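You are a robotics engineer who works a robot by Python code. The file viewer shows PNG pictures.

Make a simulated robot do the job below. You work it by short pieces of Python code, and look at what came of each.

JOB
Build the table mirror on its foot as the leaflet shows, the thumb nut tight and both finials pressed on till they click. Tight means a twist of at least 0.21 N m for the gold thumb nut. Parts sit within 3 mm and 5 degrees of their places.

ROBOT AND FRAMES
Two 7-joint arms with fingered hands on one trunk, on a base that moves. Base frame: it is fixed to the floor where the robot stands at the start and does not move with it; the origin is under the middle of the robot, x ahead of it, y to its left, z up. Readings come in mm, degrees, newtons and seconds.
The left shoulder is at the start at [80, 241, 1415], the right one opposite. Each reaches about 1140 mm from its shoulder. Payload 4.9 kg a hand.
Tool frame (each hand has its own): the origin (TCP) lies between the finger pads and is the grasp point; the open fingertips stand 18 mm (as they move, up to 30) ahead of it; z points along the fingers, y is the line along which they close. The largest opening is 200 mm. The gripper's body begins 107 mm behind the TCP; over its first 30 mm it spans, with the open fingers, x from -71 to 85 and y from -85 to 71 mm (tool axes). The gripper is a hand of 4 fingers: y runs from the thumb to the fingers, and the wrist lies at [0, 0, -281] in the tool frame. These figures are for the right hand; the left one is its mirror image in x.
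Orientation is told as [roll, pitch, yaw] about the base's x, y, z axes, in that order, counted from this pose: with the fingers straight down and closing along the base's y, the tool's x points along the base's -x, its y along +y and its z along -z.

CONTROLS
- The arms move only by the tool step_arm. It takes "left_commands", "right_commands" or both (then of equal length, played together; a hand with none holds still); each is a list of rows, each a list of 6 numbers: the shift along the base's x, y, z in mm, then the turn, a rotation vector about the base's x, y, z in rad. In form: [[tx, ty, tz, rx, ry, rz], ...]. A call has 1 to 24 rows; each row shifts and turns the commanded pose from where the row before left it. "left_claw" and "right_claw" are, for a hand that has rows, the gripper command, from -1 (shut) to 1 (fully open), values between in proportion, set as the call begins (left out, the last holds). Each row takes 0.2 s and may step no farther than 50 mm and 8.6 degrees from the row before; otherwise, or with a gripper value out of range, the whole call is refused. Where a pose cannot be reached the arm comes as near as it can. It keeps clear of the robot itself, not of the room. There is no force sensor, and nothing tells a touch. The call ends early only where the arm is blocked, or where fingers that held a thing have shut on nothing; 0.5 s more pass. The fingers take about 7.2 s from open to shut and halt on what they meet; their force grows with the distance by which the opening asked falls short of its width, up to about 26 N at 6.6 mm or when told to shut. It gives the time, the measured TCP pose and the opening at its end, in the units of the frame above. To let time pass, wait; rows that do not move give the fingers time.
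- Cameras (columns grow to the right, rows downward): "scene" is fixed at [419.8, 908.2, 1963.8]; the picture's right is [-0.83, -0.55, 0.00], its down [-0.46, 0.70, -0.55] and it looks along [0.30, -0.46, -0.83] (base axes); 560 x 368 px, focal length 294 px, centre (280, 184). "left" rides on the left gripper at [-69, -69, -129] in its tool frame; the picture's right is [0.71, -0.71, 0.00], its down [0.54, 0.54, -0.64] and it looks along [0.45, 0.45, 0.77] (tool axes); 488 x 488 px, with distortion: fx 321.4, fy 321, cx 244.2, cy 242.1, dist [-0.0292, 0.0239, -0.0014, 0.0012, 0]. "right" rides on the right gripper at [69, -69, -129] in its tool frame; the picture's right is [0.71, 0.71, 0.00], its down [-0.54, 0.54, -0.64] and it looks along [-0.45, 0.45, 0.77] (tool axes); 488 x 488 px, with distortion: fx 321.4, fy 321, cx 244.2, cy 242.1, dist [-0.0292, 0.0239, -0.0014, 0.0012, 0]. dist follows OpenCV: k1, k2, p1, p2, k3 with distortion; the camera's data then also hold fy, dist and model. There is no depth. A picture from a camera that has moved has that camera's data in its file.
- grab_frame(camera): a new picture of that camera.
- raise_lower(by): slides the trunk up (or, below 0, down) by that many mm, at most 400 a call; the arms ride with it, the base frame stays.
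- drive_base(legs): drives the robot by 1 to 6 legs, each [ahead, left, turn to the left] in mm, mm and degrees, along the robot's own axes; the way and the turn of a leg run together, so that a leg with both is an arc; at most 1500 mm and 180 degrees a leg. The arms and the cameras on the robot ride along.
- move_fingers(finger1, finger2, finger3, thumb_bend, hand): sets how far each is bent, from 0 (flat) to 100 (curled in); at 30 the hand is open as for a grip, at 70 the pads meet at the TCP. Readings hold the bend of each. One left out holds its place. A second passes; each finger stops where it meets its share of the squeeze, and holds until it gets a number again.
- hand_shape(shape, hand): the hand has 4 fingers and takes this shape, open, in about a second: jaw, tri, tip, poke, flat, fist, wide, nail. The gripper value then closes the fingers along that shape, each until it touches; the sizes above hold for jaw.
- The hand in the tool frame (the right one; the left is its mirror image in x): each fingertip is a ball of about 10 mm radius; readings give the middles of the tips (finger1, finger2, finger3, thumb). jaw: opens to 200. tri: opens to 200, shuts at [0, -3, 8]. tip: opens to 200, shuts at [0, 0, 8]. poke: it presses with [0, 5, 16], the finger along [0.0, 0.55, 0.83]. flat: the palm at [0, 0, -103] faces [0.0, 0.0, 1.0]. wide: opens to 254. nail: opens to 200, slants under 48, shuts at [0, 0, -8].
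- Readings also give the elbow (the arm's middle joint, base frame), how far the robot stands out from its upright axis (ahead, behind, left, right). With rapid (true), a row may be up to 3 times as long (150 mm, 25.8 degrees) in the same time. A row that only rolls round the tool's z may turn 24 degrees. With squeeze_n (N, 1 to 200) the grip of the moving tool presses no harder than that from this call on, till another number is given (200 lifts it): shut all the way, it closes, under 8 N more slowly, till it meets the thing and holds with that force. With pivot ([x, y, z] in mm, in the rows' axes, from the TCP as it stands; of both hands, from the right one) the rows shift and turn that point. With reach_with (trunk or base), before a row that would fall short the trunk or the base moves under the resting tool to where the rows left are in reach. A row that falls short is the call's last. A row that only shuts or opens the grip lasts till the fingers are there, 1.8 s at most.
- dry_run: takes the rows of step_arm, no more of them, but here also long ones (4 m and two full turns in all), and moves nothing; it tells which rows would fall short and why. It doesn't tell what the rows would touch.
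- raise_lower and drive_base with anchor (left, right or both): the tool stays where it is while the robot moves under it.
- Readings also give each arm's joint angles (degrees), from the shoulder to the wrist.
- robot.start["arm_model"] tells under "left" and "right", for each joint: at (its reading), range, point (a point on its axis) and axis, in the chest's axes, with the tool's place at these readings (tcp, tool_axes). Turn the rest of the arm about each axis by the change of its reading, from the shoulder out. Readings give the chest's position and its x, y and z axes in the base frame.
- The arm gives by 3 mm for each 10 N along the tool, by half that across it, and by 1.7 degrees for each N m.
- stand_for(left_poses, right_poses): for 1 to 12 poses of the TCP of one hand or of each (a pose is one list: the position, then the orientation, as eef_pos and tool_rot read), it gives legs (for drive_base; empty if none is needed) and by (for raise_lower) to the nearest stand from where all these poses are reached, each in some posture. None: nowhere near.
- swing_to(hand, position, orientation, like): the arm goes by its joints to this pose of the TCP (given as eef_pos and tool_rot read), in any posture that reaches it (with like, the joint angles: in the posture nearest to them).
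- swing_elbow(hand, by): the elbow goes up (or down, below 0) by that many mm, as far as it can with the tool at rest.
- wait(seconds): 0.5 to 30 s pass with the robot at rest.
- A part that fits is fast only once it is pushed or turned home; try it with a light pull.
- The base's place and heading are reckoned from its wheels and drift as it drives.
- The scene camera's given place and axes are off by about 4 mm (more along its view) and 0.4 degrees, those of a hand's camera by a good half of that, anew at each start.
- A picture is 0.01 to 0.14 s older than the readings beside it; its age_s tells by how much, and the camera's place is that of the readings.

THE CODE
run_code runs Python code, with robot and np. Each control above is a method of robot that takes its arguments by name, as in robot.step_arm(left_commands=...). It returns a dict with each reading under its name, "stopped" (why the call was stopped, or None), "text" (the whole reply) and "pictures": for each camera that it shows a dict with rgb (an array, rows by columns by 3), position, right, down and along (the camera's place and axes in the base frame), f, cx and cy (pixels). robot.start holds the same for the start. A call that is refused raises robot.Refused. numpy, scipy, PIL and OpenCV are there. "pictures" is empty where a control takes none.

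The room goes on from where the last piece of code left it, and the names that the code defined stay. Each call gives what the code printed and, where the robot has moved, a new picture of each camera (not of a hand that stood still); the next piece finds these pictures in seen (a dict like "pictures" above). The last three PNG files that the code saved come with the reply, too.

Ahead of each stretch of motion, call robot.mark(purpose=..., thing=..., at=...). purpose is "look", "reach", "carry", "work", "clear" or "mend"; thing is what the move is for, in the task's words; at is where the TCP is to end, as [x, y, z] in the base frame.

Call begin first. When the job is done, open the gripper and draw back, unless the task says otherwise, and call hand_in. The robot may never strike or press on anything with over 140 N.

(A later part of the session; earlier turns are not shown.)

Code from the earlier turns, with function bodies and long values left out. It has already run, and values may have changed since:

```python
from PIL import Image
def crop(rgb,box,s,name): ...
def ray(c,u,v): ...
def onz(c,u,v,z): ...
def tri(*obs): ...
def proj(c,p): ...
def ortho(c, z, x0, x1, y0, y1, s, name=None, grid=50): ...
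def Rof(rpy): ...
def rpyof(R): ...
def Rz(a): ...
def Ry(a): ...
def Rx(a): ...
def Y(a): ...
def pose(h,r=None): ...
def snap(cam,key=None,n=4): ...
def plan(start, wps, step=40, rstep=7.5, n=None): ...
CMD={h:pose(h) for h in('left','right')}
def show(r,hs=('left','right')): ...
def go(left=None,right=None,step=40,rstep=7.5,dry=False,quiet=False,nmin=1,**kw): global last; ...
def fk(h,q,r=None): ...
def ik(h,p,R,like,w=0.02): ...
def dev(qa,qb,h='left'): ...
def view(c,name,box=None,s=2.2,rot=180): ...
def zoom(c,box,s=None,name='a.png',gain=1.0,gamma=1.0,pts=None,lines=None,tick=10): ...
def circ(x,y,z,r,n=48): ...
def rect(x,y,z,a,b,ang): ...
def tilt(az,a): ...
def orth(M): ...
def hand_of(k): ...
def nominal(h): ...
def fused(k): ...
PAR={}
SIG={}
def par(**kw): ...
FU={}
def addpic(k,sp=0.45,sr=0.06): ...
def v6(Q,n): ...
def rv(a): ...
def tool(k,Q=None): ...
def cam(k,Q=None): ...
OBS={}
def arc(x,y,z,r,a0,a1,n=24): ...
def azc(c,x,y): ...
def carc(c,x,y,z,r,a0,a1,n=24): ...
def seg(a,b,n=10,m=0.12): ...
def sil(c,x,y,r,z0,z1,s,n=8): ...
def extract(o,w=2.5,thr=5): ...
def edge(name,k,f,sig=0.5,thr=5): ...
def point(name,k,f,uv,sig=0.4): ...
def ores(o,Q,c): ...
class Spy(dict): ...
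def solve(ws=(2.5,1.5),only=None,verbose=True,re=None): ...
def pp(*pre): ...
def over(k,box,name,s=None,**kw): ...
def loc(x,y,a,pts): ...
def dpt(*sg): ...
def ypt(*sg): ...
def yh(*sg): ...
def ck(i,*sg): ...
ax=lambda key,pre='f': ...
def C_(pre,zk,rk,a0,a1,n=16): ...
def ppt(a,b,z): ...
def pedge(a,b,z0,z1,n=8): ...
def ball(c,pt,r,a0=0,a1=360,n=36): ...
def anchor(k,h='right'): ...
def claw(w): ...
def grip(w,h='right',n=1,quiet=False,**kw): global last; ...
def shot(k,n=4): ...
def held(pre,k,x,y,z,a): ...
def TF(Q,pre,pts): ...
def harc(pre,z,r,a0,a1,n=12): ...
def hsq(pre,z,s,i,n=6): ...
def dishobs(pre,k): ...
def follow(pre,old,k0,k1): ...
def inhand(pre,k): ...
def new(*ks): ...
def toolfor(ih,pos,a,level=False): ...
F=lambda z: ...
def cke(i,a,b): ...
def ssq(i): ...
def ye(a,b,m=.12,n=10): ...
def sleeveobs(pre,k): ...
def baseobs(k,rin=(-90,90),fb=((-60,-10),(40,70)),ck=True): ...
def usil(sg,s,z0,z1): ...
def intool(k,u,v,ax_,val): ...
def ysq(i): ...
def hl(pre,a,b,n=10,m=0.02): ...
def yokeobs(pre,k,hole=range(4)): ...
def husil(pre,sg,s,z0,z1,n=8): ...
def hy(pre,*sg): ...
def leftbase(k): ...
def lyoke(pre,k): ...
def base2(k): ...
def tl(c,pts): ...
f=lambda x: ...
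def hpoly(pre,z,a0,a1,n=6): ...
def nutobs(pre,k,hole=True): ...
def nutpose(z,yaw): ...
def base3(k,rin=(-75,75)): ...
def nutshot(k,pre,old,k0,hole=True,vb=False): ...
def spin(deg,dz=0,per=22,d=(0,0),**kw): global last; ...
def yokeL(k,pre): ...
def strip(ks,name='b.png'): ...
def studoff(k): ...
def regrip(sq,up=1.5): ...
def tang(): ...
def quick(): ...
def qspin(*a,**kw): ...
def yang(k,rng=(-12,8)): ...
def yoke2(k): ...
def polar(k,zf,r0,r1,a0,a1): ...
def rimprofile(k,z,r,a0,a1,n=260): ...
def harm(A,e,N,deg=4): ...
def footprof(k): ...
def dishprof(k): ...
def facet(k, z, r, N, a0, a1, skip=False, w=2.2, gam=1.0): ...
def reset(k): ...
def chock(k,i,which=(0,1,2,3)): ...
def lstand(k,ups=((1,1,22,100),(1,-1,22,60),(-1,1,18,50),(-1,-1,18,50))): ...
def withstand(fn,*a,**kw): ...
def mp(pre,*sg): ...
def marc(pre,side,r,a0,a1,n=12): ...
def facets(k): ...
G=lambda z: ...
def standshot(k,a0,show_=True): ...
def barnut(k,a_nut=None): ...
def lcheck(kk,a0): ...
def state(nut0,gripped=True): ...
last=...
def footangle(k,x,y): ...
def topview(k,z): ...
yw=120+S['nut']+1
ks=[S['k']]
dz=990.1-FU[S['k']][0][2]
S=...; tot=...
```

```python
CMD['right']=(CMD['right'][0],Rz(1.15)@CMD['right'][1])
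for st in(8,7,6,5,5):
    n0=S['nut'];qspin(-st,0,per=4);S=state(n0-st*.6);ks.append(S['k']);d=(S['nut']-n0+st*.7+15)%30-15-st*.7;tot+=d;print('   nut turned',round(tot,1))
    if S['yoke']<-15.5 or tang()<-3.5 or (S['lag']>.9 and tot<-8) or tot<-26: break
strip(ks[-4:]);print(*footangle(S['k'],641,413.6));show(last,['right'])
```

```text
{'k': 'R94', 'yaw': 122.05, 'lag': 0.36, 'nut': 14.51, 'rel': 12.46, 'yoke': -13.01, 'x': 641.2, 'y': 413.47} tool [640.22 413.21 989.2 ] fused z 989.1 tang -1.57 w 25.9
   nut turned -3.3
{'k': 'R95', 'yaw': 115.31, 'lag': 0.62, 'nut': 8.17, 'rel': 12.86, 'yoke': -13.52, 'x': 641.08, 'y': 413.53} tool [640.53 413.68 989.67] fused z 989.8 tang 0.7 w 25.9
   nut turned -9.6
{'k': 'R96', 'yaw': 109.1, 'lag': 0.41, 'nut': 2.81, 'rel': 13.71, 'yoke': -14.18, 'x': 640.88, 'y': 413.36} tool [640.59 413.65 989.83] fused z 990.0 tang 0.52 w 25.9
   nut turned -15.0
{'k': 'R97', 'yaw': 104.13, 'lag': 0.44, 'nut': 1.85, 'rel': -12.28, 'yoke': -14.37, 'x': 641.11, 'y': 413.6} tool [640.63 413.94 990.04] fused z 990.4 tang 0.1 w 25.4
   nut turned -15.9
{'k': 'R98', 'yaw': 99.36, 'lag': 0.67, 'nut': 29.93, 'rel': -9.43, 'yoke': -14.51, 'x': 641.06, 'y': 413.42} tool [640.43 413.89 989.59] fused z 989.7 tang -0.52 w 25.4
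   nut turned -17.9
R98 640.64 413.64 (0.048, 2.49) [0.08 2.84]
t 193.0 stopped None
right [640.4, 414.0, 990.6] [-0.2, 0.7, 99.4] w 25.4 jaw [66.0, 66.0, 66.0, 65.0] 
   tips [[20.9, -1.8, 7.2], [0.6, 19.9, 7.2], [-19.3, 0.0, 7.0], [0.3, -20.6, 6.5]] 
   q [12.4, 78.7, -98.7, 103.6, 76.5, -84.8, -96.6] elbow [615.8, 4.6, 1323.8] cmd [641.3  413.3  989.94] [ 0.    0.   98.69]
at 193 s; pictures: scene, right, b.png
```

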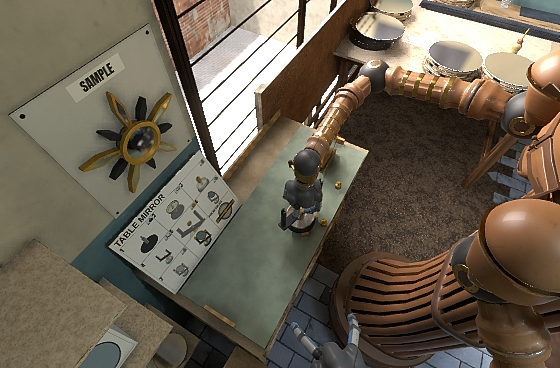

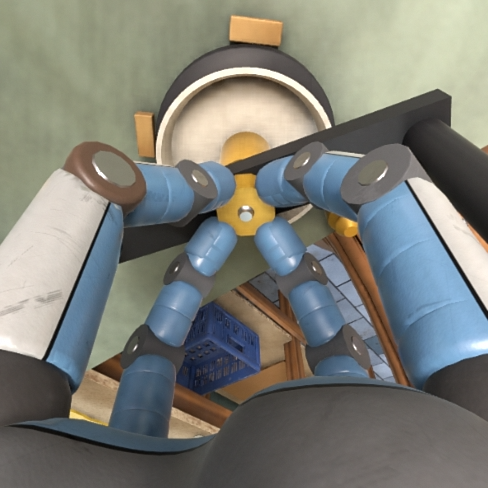

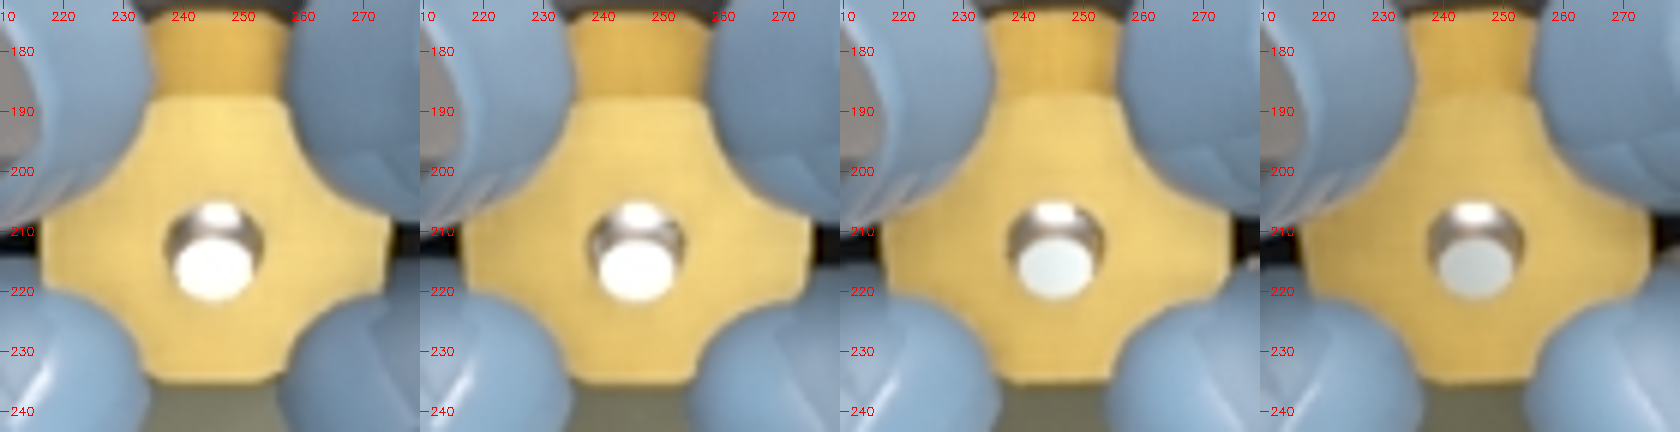

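```python
first=True
for st in(6,5,4,3,3,3):
    n0=S['nut'];qspin(-st,-1.3 if first else 0,per=3,**(dict(right_claw=-1,squeeze_n=22) if first else {}));first=False
    S=state(n0-st*.6);ks.append(S['k']);d=(S['nut']-n0+8+15)%30-15-8;tot+=d;print('   nut turned',round(tot,1))
    if S['yoke']<-16.2 or abs(tang())>3.5 or tot<-28: break
strip(ks[-4:]);print(*footangle(S['k'],641,413.6));show(last,['right'])
```

```text
{'k': 'R99', 'yaw': 93.41, 'lag': 0.72, 'nut': 27.52, 'rel': -5.89, 'yoke': -14.65, 'x': 640.87, 'y': 413.38} tool [640.71 413.91 989.72] fused z 990.0 tang -0.75 w 25.6
   nut turned -20.3
{'k': 'R100', 'yaw': 88.18, 'lag': 0.49, 'nut': 22.4, 'rel': -5.78, 'yoke': -14.93, 'x': 641.15, 'y': 413.57} tool [640.93 414.27 989.54] fused z 989.8 tang -0.9 w 25.7
   nut turned -25.4
{'k': 'R101', 'yaw': 84.49, 'lag': 0.8, 'nut': 19.39, 'rel': -5.11, 'yoke': -15.19, 'x': 641.09, 'y': 413.48} tool [640.9  413.85 989.66] fused z 989.9 tang -0.98 w 25.6
   nut turned -28.4
R101 640.78 413.76 (0.028, 2.84) [0.07 2.98]
t 195.3 stopped None
right [640.8, 414.0, 990.2] [-0.1, 0.5, 84.5] w 25.6 jaw [66.0, 66.0, 67.0, 65.0] 
   tips [[20.9, -1.8, 7.2], [0.8, 19.7, 7.4], [-20.3, 1.6, 7.4], [0.3, -19.1, 7.2]] 
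   q [12.6, 78.0, -98.0, 103.5, 76.2, -85.6, -82.1] elbow [612.6, 2.3, 1316.7] cmd [641.3  413.3  988.64] [ 0.    0.   83.69]
at 195 s; pictures: scene, right, b.png
```

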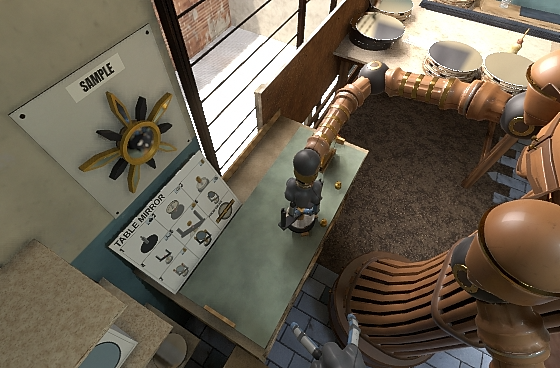

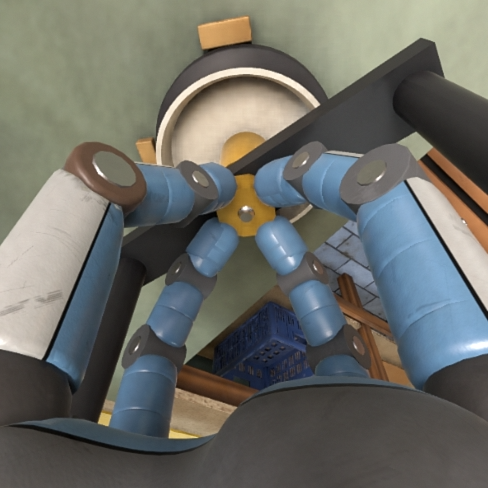

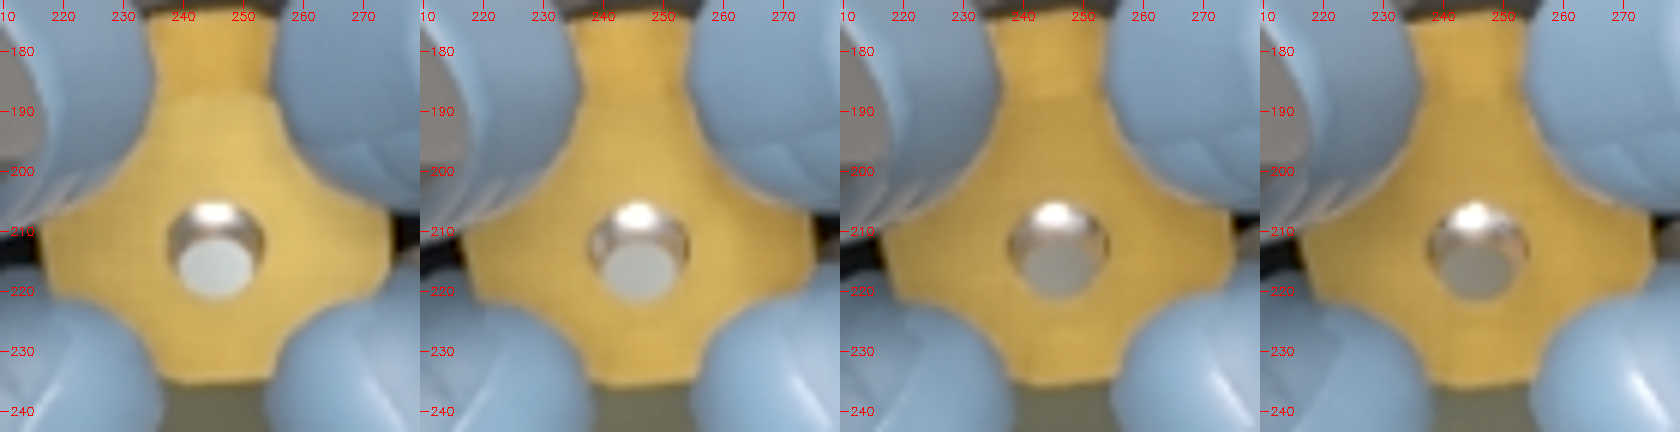

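```python
n0=S['nut'];qspin(-5,0,per=1.7);S=state(n0-4);l0=S['lag'];ks.append(S['k'])
robot.mark(purpose='clear',thing='thumb nut',at=[641.3,413.3,1070])
go(right=[(CMD['right'][0]+[0,0,2],CMD['right'][1])],nmin=3,right_claw=claw(35),quiet=True)
S=state(S['nut']);ks.append(S['k']);print('twist N m',(l0-S['lag'])/1.7,'nut vs yoke',(S['nut']-S['yoke'])%30)
strip(ks[-3:]);print(*footangle(S['k'],641,413.6))
```

```text
{'k': 'R102', 'yaw': 79.77, 'lag': 1.09, 'nut': 14.83, 'rel': -4.95, 'yoke': -15.5, 'x': 640.53, 'y': 412.95} tool [640.35 413.24 989.52] fused z 989.7 tang -0.98 w 25.6
{'k': 'R103', 'yaw': 78.82, 'lag': 0.13, 'nut': 17.51, 'rel': -1.31, 'yoke': -14.85, 'x': 640.95, 'y': 413.3} tool [639.84 413.23 990.72] fused z 990.9 tang -0.05 w 36.3
twist N m 0.5629811755504226 nut vs yoke 2.35712091419785
R103 640.6 413.66 (0.033, 2.7) [0.06 3.42]
at 199 s; pictures: scene, right, b.png
```

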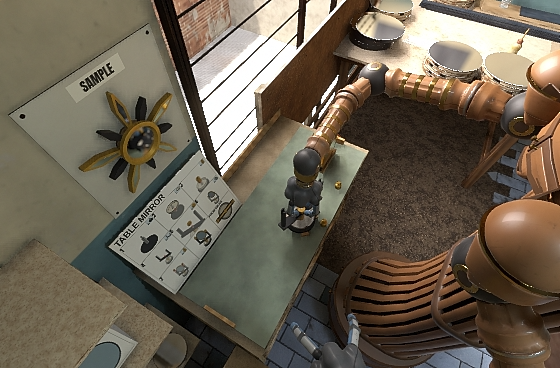

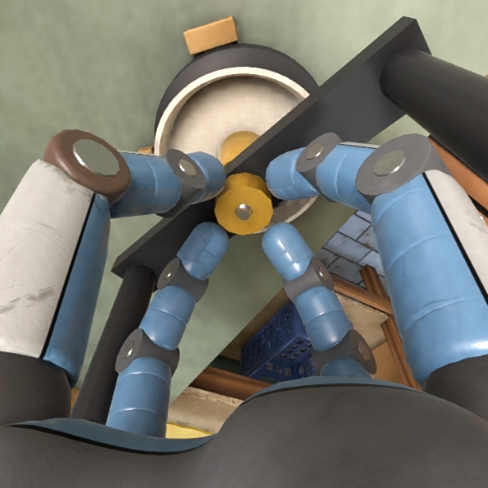

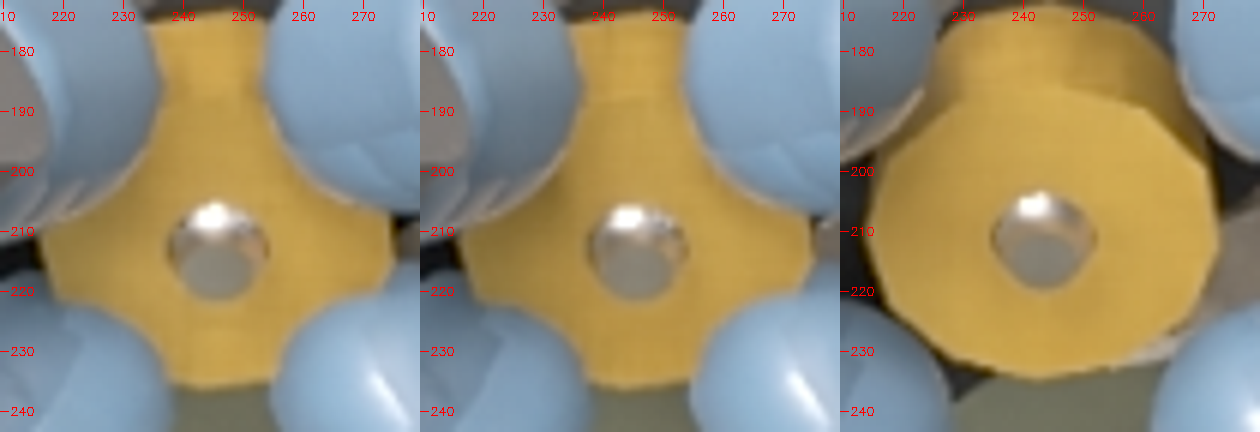

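```python
anchor(S['k']);Mi=np.array([PAR['mi_x'],PAR['mi_y'],PAR['mi_z']]);ma=PAR['mi_a']+135
w1=[(G(1010),Y(84)),(G(1075),Y(105))]
w2=[([650,370,1118],Y(115)),([688,130,1112],Y(135)),(Mi+[0,0,112],Y(ma))]
t=robot.dry_run(right_commands=plan(CMD['right'],w1+w2+[(Mi+[0,0,55],Y(ma))],35))['text'];print(t)
if 'every row is in reach' in t:
    go(right=w1,step=30,quiet=True)
    robot.mark(purpose='reach',thing='mirror',at=[float(x) for x in Mi+[0,0,55]])
    go(right=w2,step=35,right_claw=claw(48))
    c=shot('R104');shot('L104',8);view(c,'a.png',rot=0);zoom(cam('L104'),(150,255,310,415),6,'b.png',gain=1.5,gamma=.7)
```

```text
every row is in reach
right fingertips at the last pose, as now bent (base frame): [[713.0, 79.0, 1014.0], [675.0, 76.0, 1015.0], [673.0, 115.0, 1015.0], [711.0, 117.0, 1015.0]]
t 202.7 stopped None
right [691.9, 95.1, 1080.3] [0.2, -0.1, 138.4] w 48.8 jaw [60.0, 61.0, 60.0, 60.0] 
   tips [[33.9, 0.6, 7.4], [0.2, 33.2, 7.8], [-34.1, 0.0, 7.7], [-0.2, -32.5, 7.7]] 
   q [51.6, 85.7, -94.2, 118.0, 84.2, -88.3, -161.8] elbow [488.2, -267.0, 1379.3] cmd [ 691.95   97.13 1079.61] [  0.     0.   138.52]
R104 fused [ 691.86   95.45 1079.91] [  0.12  -0.08 138.41]
L104 fused [ 337.31  791.89 1072.7 ] [ 14.64  13.97 177.69]
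at 203 s; pictures: scene, right, a.png, b.png
```

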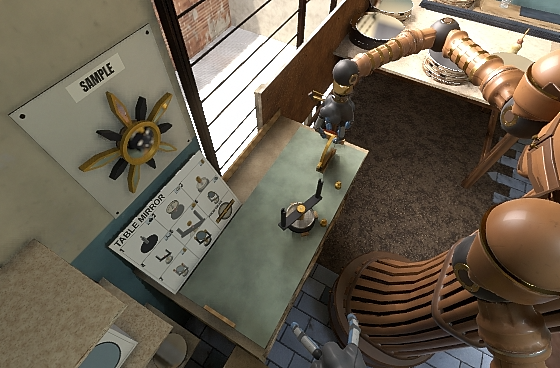

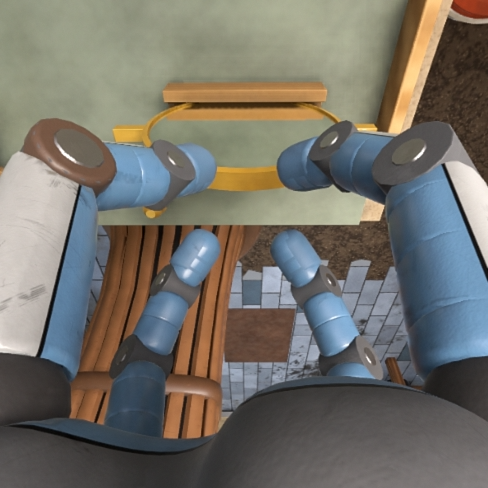

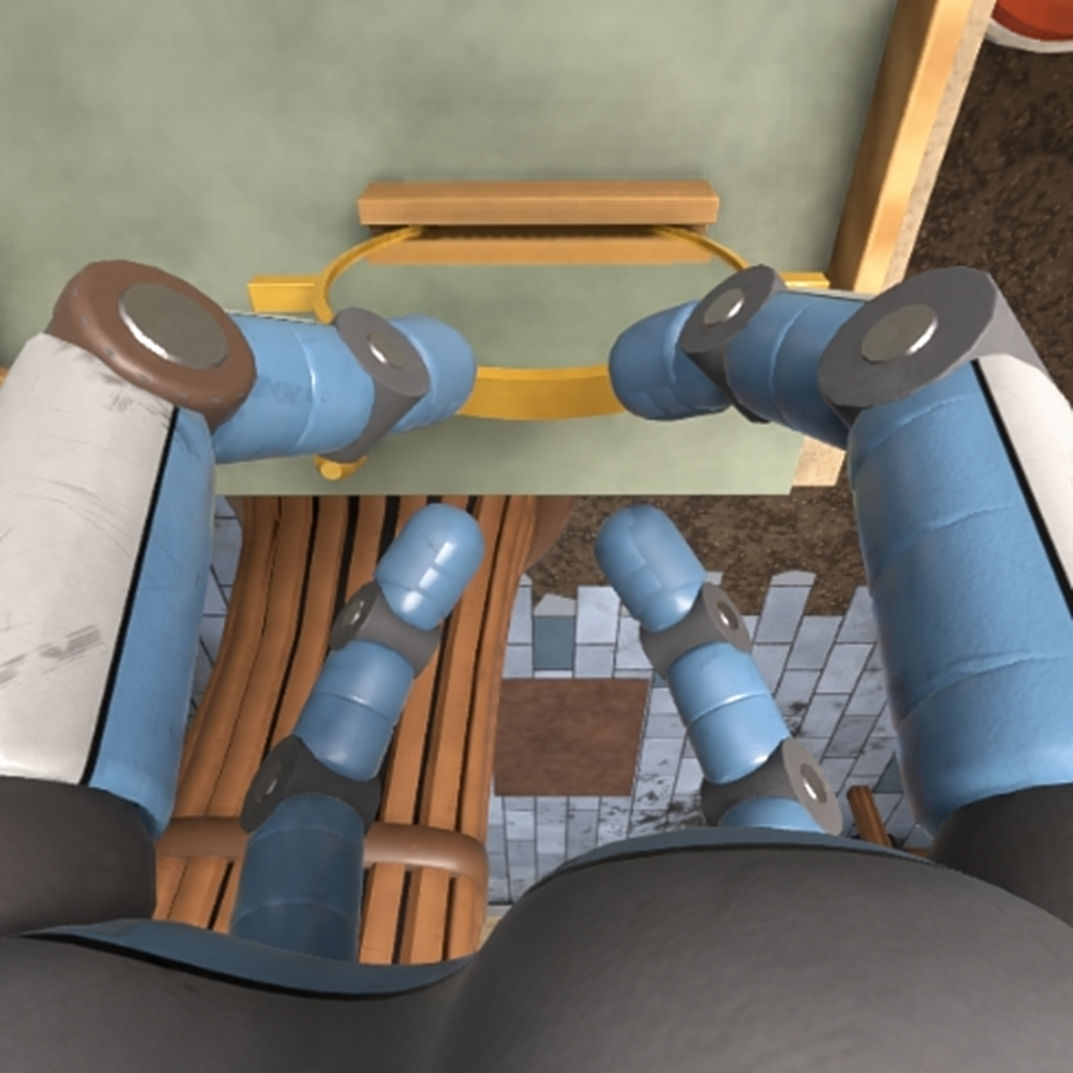

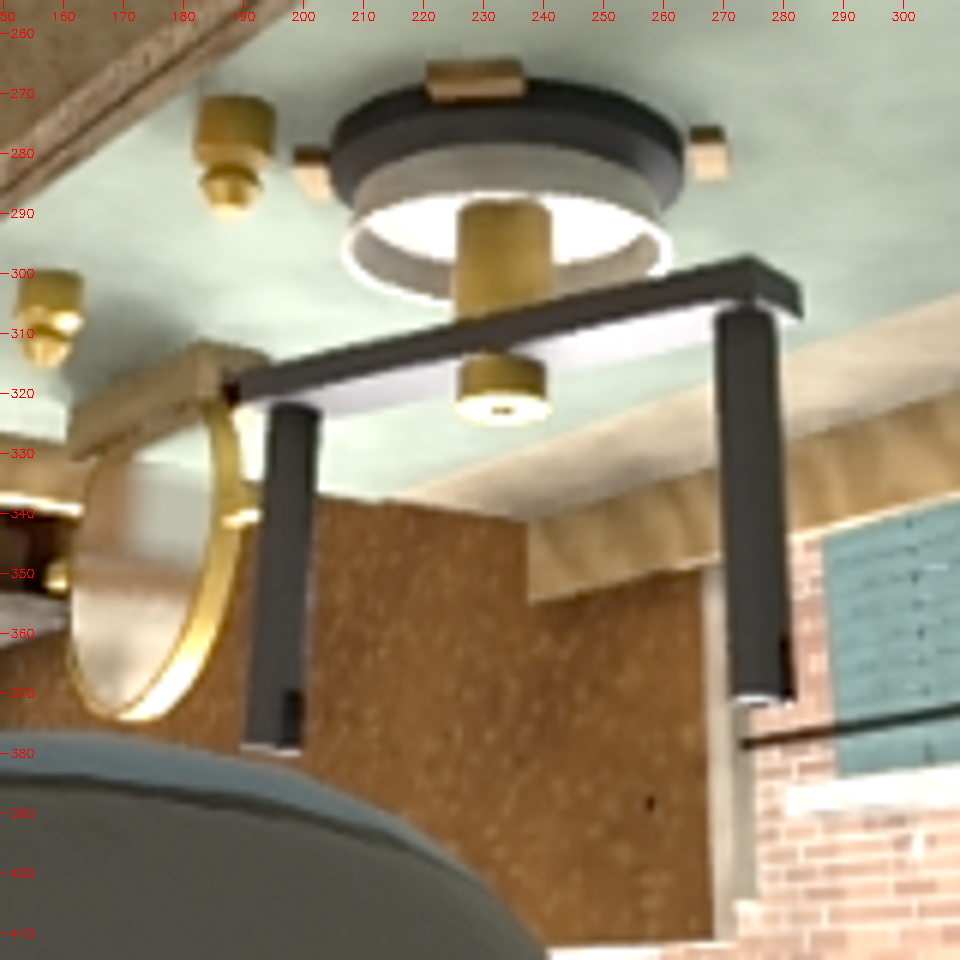

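```python
import inspect
pp('mi_','M_','st_','y_','u_','g1','g2','g_','zt','right_','left_')
print([n for n in OBS if 'mi' in str(OBS[n].get('dep'))])
view(cam('R104'),'a.png',rot=0);view(cam('L104'),'b.png')
Image.fromarray(seen['scene']['rgb']).resize((1120,736),Image.LANCZOS).save('c.png')
```

```text
left_0=3.04±0.75, left_1=-0.47±0.55, left_2=-2.08±0.88, left_3=0.42±0.08, left_4=0.11±0.07, left_5=0.08±0.08, right_0=-3.05±0.17, right_1=3.05±0.17, right_2=1.39±0.42, right_3=-0.03±0.04, right_4=-0.20±0.04, right_5=-0.11±0.04, zt=893.68±0.36, y_x=581.36±0.24, y_y=737.87±0.24, y_a=2.16±0.07, y_l=205.63±0.40, y_w=31.98±0.10, y_h=12.75±0.12, y_s=14.54±0.06, y_u=90.99±0.14, y_ur=9.00±0.00, y_top=124.00±0.00, g1_x=551.28±1.03, g1_y=381.40±0.91, g2_x=582.74±0.95, g2_y=191.03±0.58, g_h=35.06±0.87, u_r=9.59±0.04, st_x=641.30±0.16, st_y=413.30±0.28, st_z=957.77±0.31, st_a=-16.54±0.08, st_rx=0.06±0.15, st_ry=-0.09±0.27, mi_x=691.95±0.28, mi_y=97.13±0.30, mi_z=967.61±0.60, mi_a=3.52±0.12, mi_rx=0.29±0.30, mi_ry=-0.29±0.17, M_r=74.74±0.25, M_t=12.02±0.23, M_l=98.48±0.28, M_s=9.66±0.28, M_g=69.72±0.29
['R3:m', 'R1:m', 'L4:m', 'R3:mg', 'R3:mo', 'R3:mo2', 'R3:mo3', 'R1:mo', 'R1:mo2', 'L4:mo', 'L4:mo2']
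at 203 s; pictures: a.png, b.png, c.png
```

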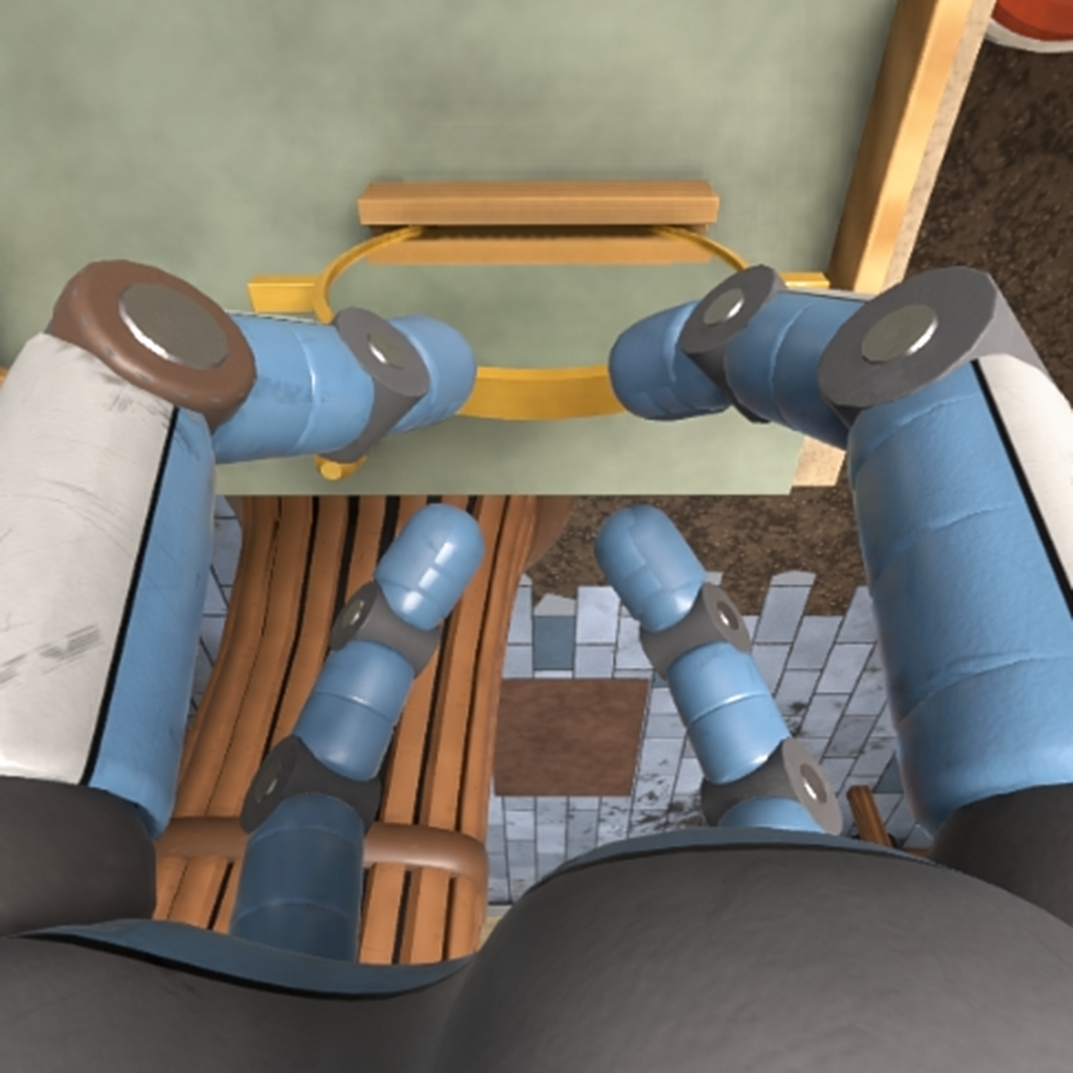

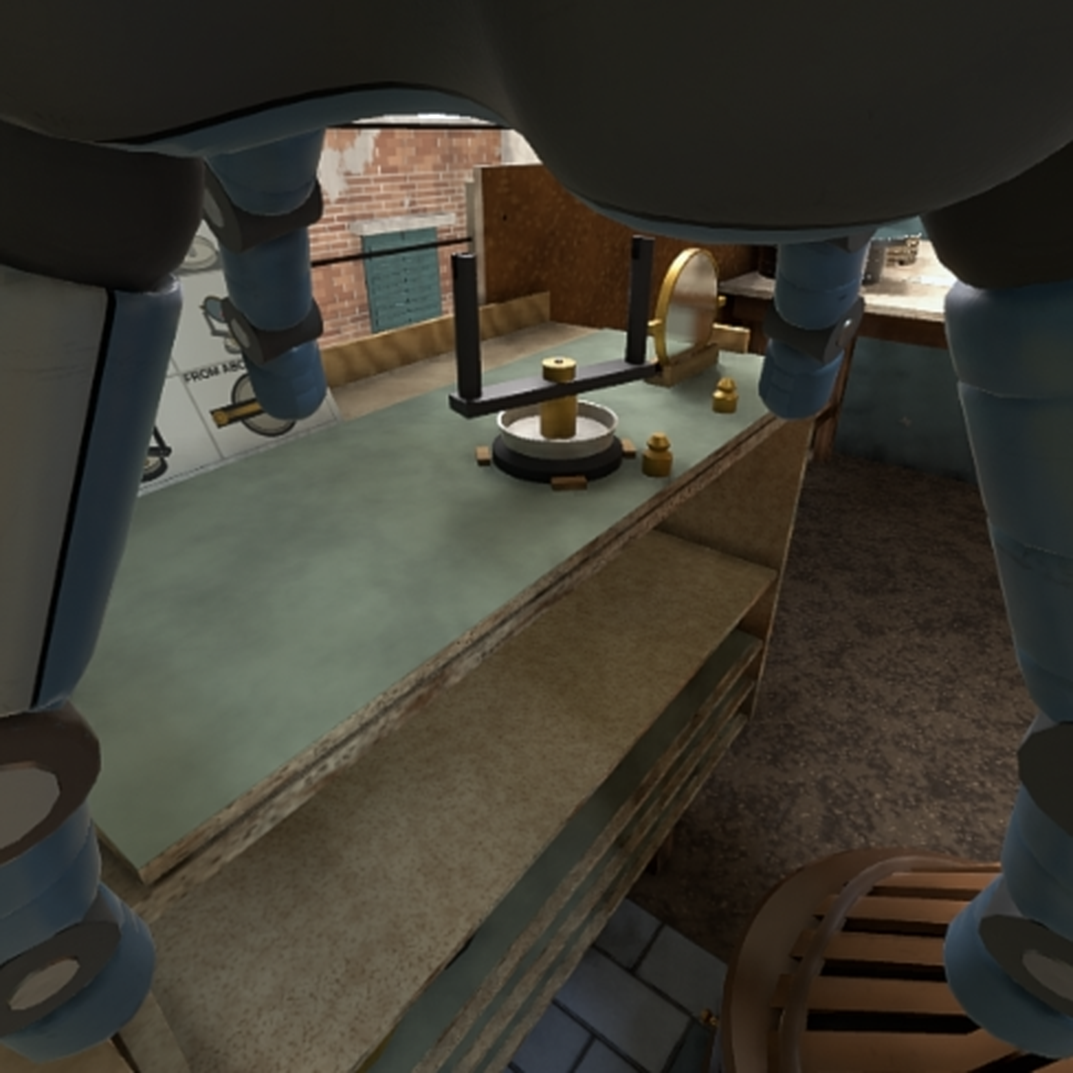

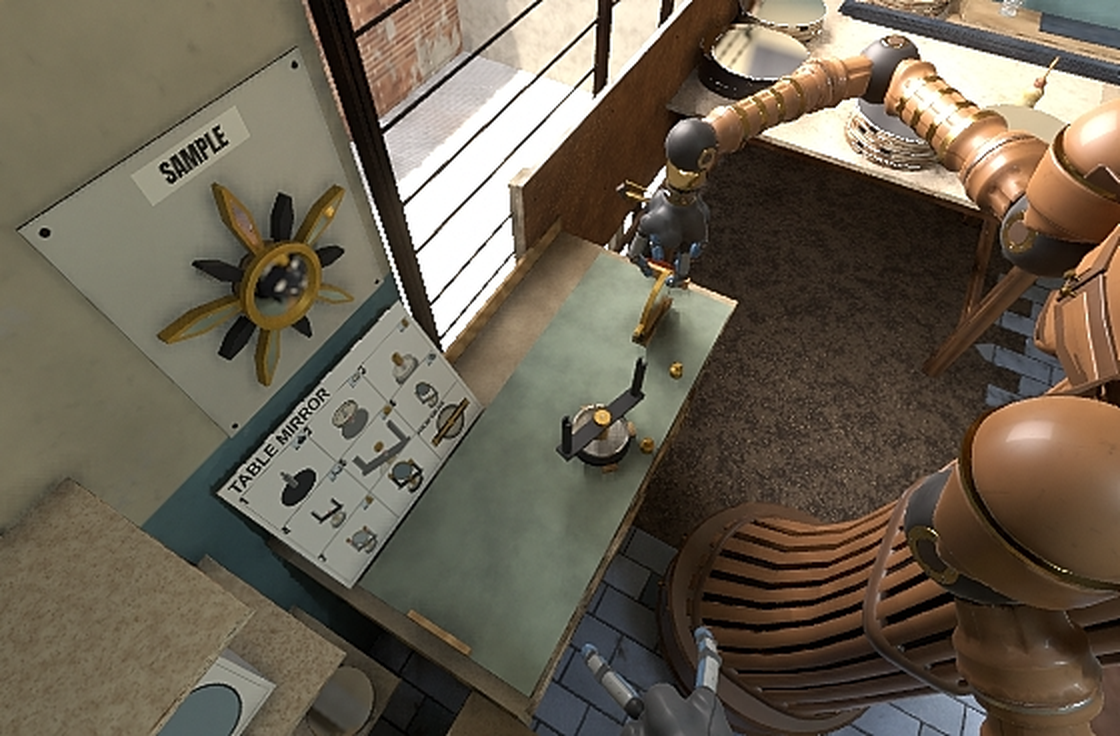

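```python
c=cam('R104')
L=[marc('mi',1,'M_r',0,360,80)(PAR,c),marc('mi',1,'M_g',0,360,80)(PAR,c),marc('mi',-1,'M_r',0,180,40)(PAR,c)]
for b in(1,-1):
    L.append(mp('mi',(1,b,1),(1,b,-1),(-1,b,-1),(-1,b,1),(1,b,1))(PAR,c))
    for a,t in((1,1),(1,-1),(-1,1)): L.append(mp('mi',(a,b,t),(a,b*.76,t))(PAR,c))
zoom(c,(100,70,250,220),7,'a.png',lines=L);zoom(c,(250,70,400,220),7,'b.png',lines=L)
c=cam('L104')
L=[marc('mi',1,'M_r',0,360,80)(PAR,c),marc('mi',-1,'M_g',0,360,80)(PAR,c),marc('mi',-1,'M_r',0,360,80)(PAR,c)]
for b in(1,-1):
    L.append(mp('mi',(1,b,1),(1,b,-1),(-1,b,-1),(-1,b,1),(1,b,1))(PAR,c))
zoom(c,(140,260,300,400),7,'c.png',lines=L,gain=1.5)
```

```text
at 203 s; pictures: a.png, b.png, c.png
```

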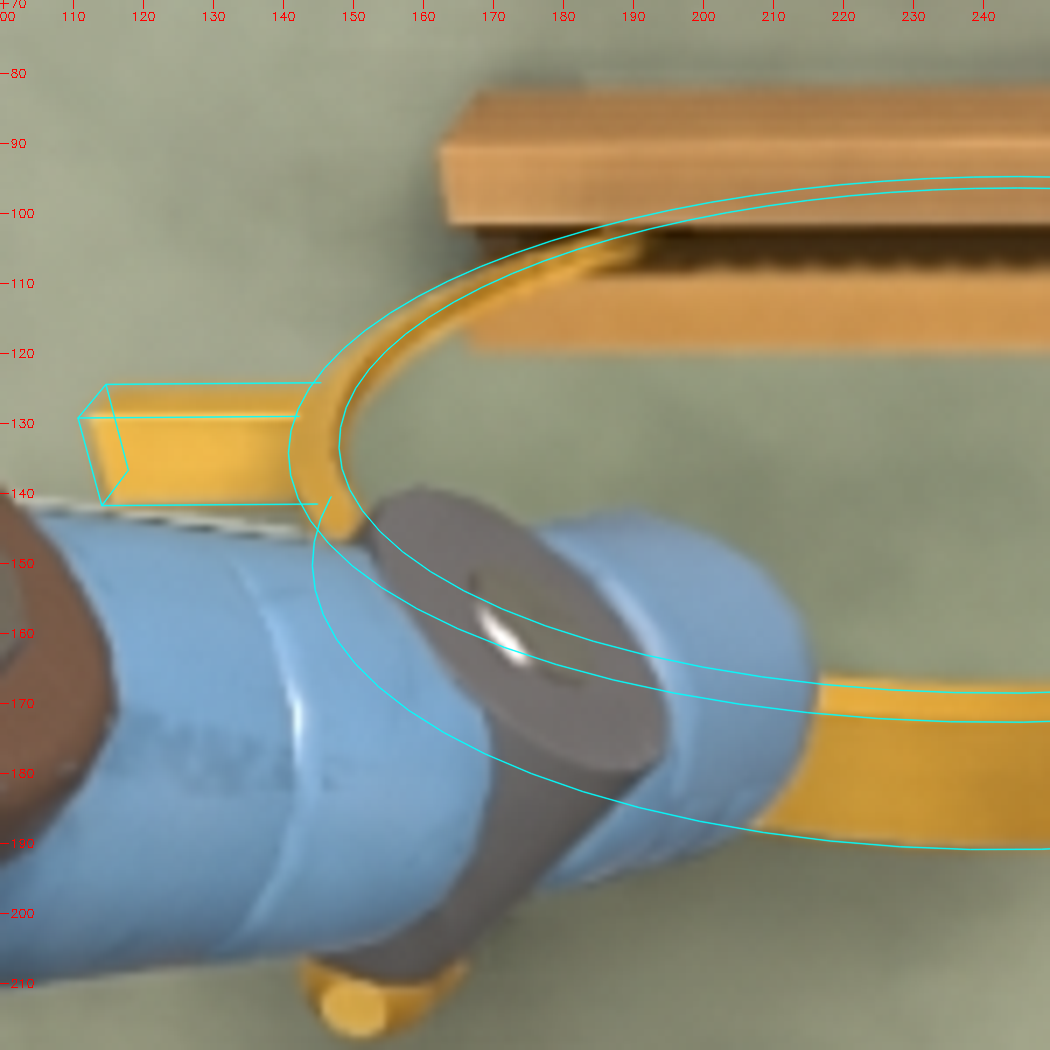

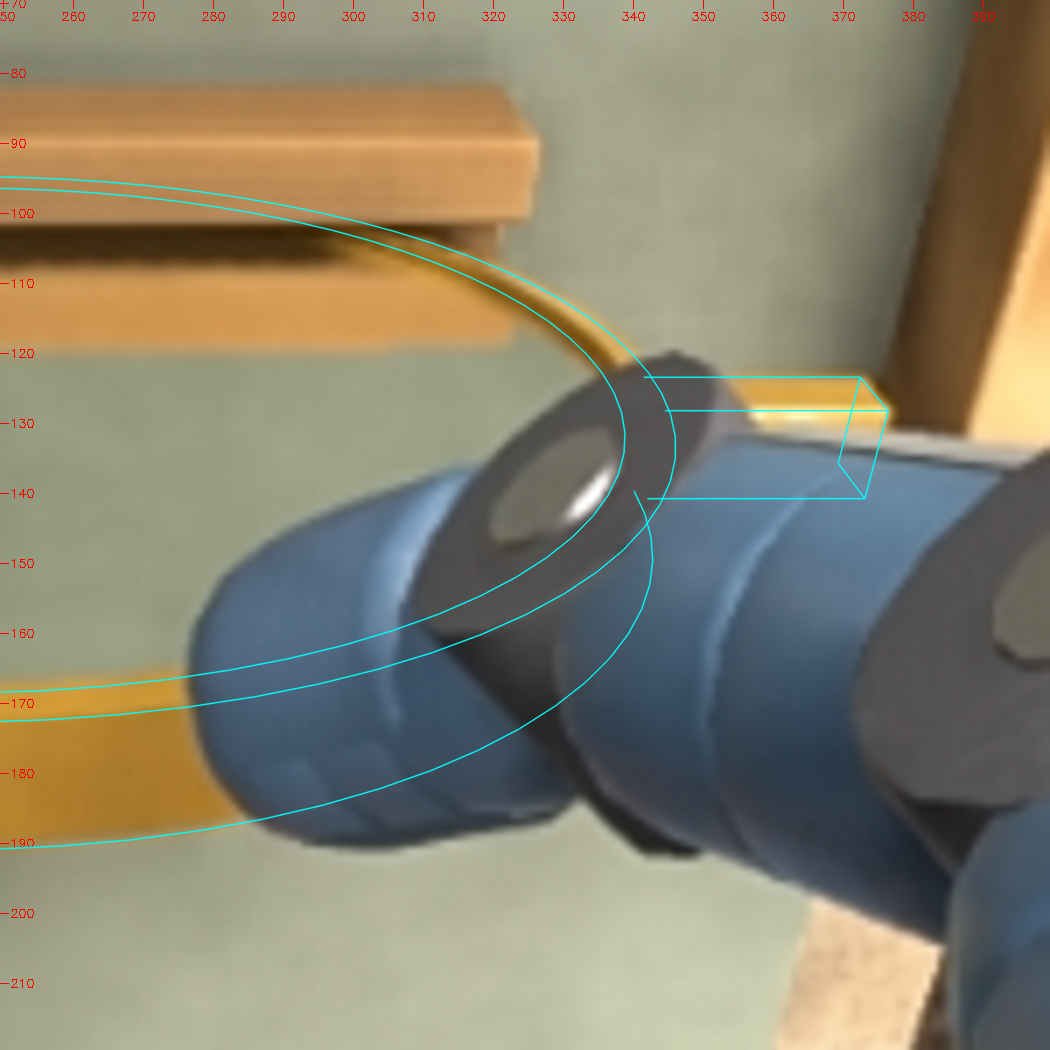

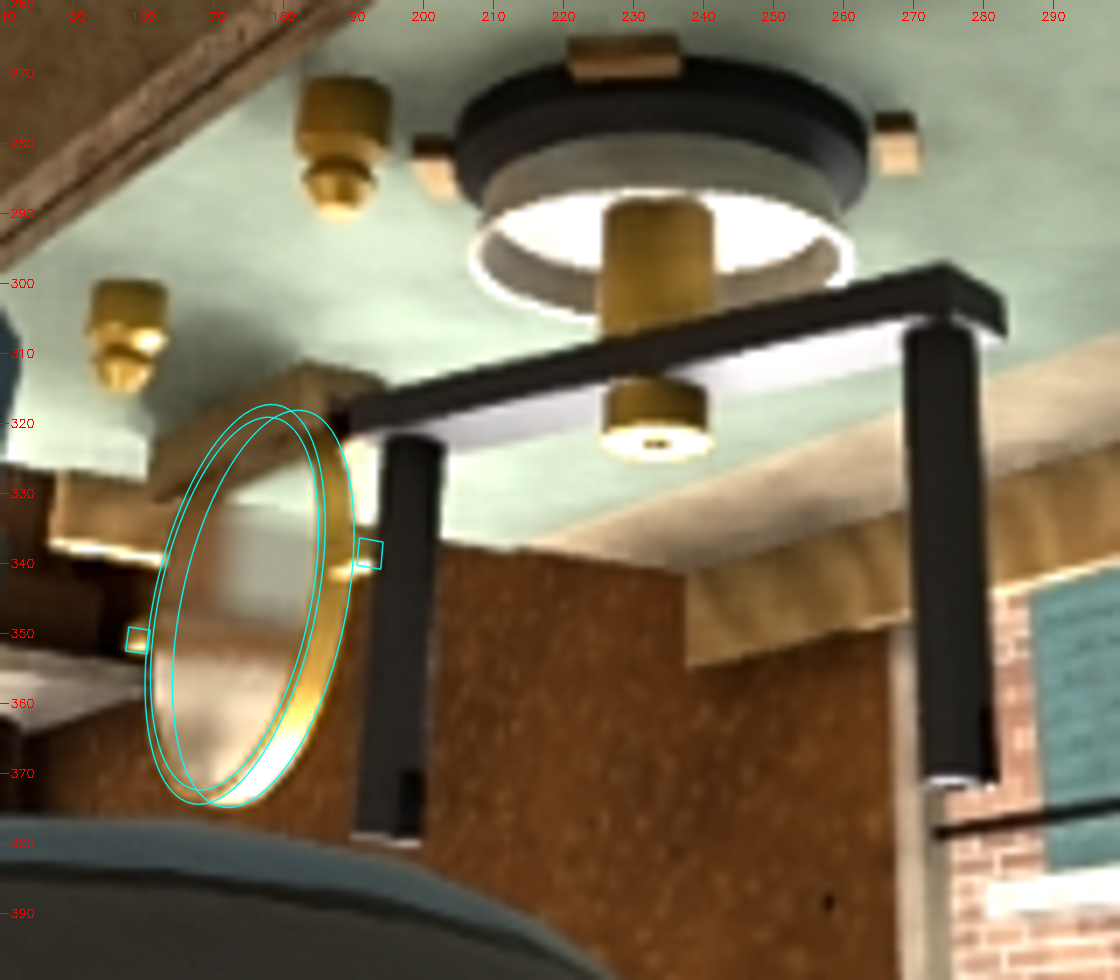

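```python
def ml(pre,A,B,n=8):
    return lambda Q,c: seg(*mp(pre,A,B)(Q,c),n)
k='R104'
edge('oL',k,marc('mi',1,'M_r',-48,-8,10));edge('oR',k,marc('mi',1,'M_r',200,228,8))
edge('t1',k,marc('mi',1,'M_r',80,100,8),thr=2.5);edge('t2',k,marc('mi',-1,'M_r',76,104,10));edge('tg',k,marc('mi',1,'M_g',80,100,8))
edge('pa',k,ml('mi',(1,.97,-1),(1,.8,-1)));edge('pb',k,ml('mi',(1,.97,1),(1,.8,1)));edge('pc',k,ml('mi',(-1,.93,1),(-1,.8,1),5));edge('pe',k,ml('mi',(.8,1,1),(-.7,1,1),6))
edge('qa',k,ml('mi',(1,-.97,-1),(1,-.87,-1),6));edge('qe',k,ml('mi',(1,-1,-.7),(1,-1,.7),4))
k='L104'
edge('mo',k,marc('mi',1,'M_r',20,85,10));edge('mo2',k,marc('mi',-1,'M_r',100,170,10))
held('st',k,641.0,413.4,957.2,-14.85);SIG['st_rx']=SIG['st_ry']=.3
print([n for n in OBS if 'st_x' in OBS[n].get('dep',())])
```

```text
[]
at 203 s; pictures: none, as the robot has not moved
```

```python
from collections import Counter
print(Counter(o['k'] for o in OBS.values()))
for k in ['R102','L102','R103','L103','R101','L101']:
    print(k,[(n.split(':')[1],sorted(set(d.split('_')[0] for d in o.get('dep',()) if d.endswith('_x')))) for n,o in OBS.items() if o['k']==k])
```

```text
Counter({'R3': 29, 'L4': 20, 'R4': 19, 'R7': 14, 'R20': 14, 'R10': 13, 'R13': 13, 'R21': 13, 'R14': 12, 'R22': 12, 'R23': 12, 'R8': 11, 'R15': 11, 'R104': 11, 'R5': 10, 'R6': 10, 'R9': 10, 'R11': 10, 'R28': 10, 'R29': 10, 'R30': 10, 'R31': 10, 'R12': 9, 'R18': 9, 'R19': 9, 'L19': 9, 'L25': 9, 'R32': 9, 'R33': 9, 'R34': 9, 'R37': 9, 'R38': 9, 'R39': 9, 'R40': 9, 'L20': 8, 'L21': 8, 'L22': 8, 'L23': 8, 'R1': 7, 'R16': 7, 'R17': 7, 'R24': 7, 'R27': 6, 'L33': 6, 'L38': 6, 'L40': 6, 'L2': 4, 'R25': 4, 'R26': 3, 'L104': 2, 'R0': 1, 'L10': 1})
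R102 []
L102 []
R103 []
L103 []
R101 []
L101 []
at 203 s; pictures: none, as the robot has not moved
```

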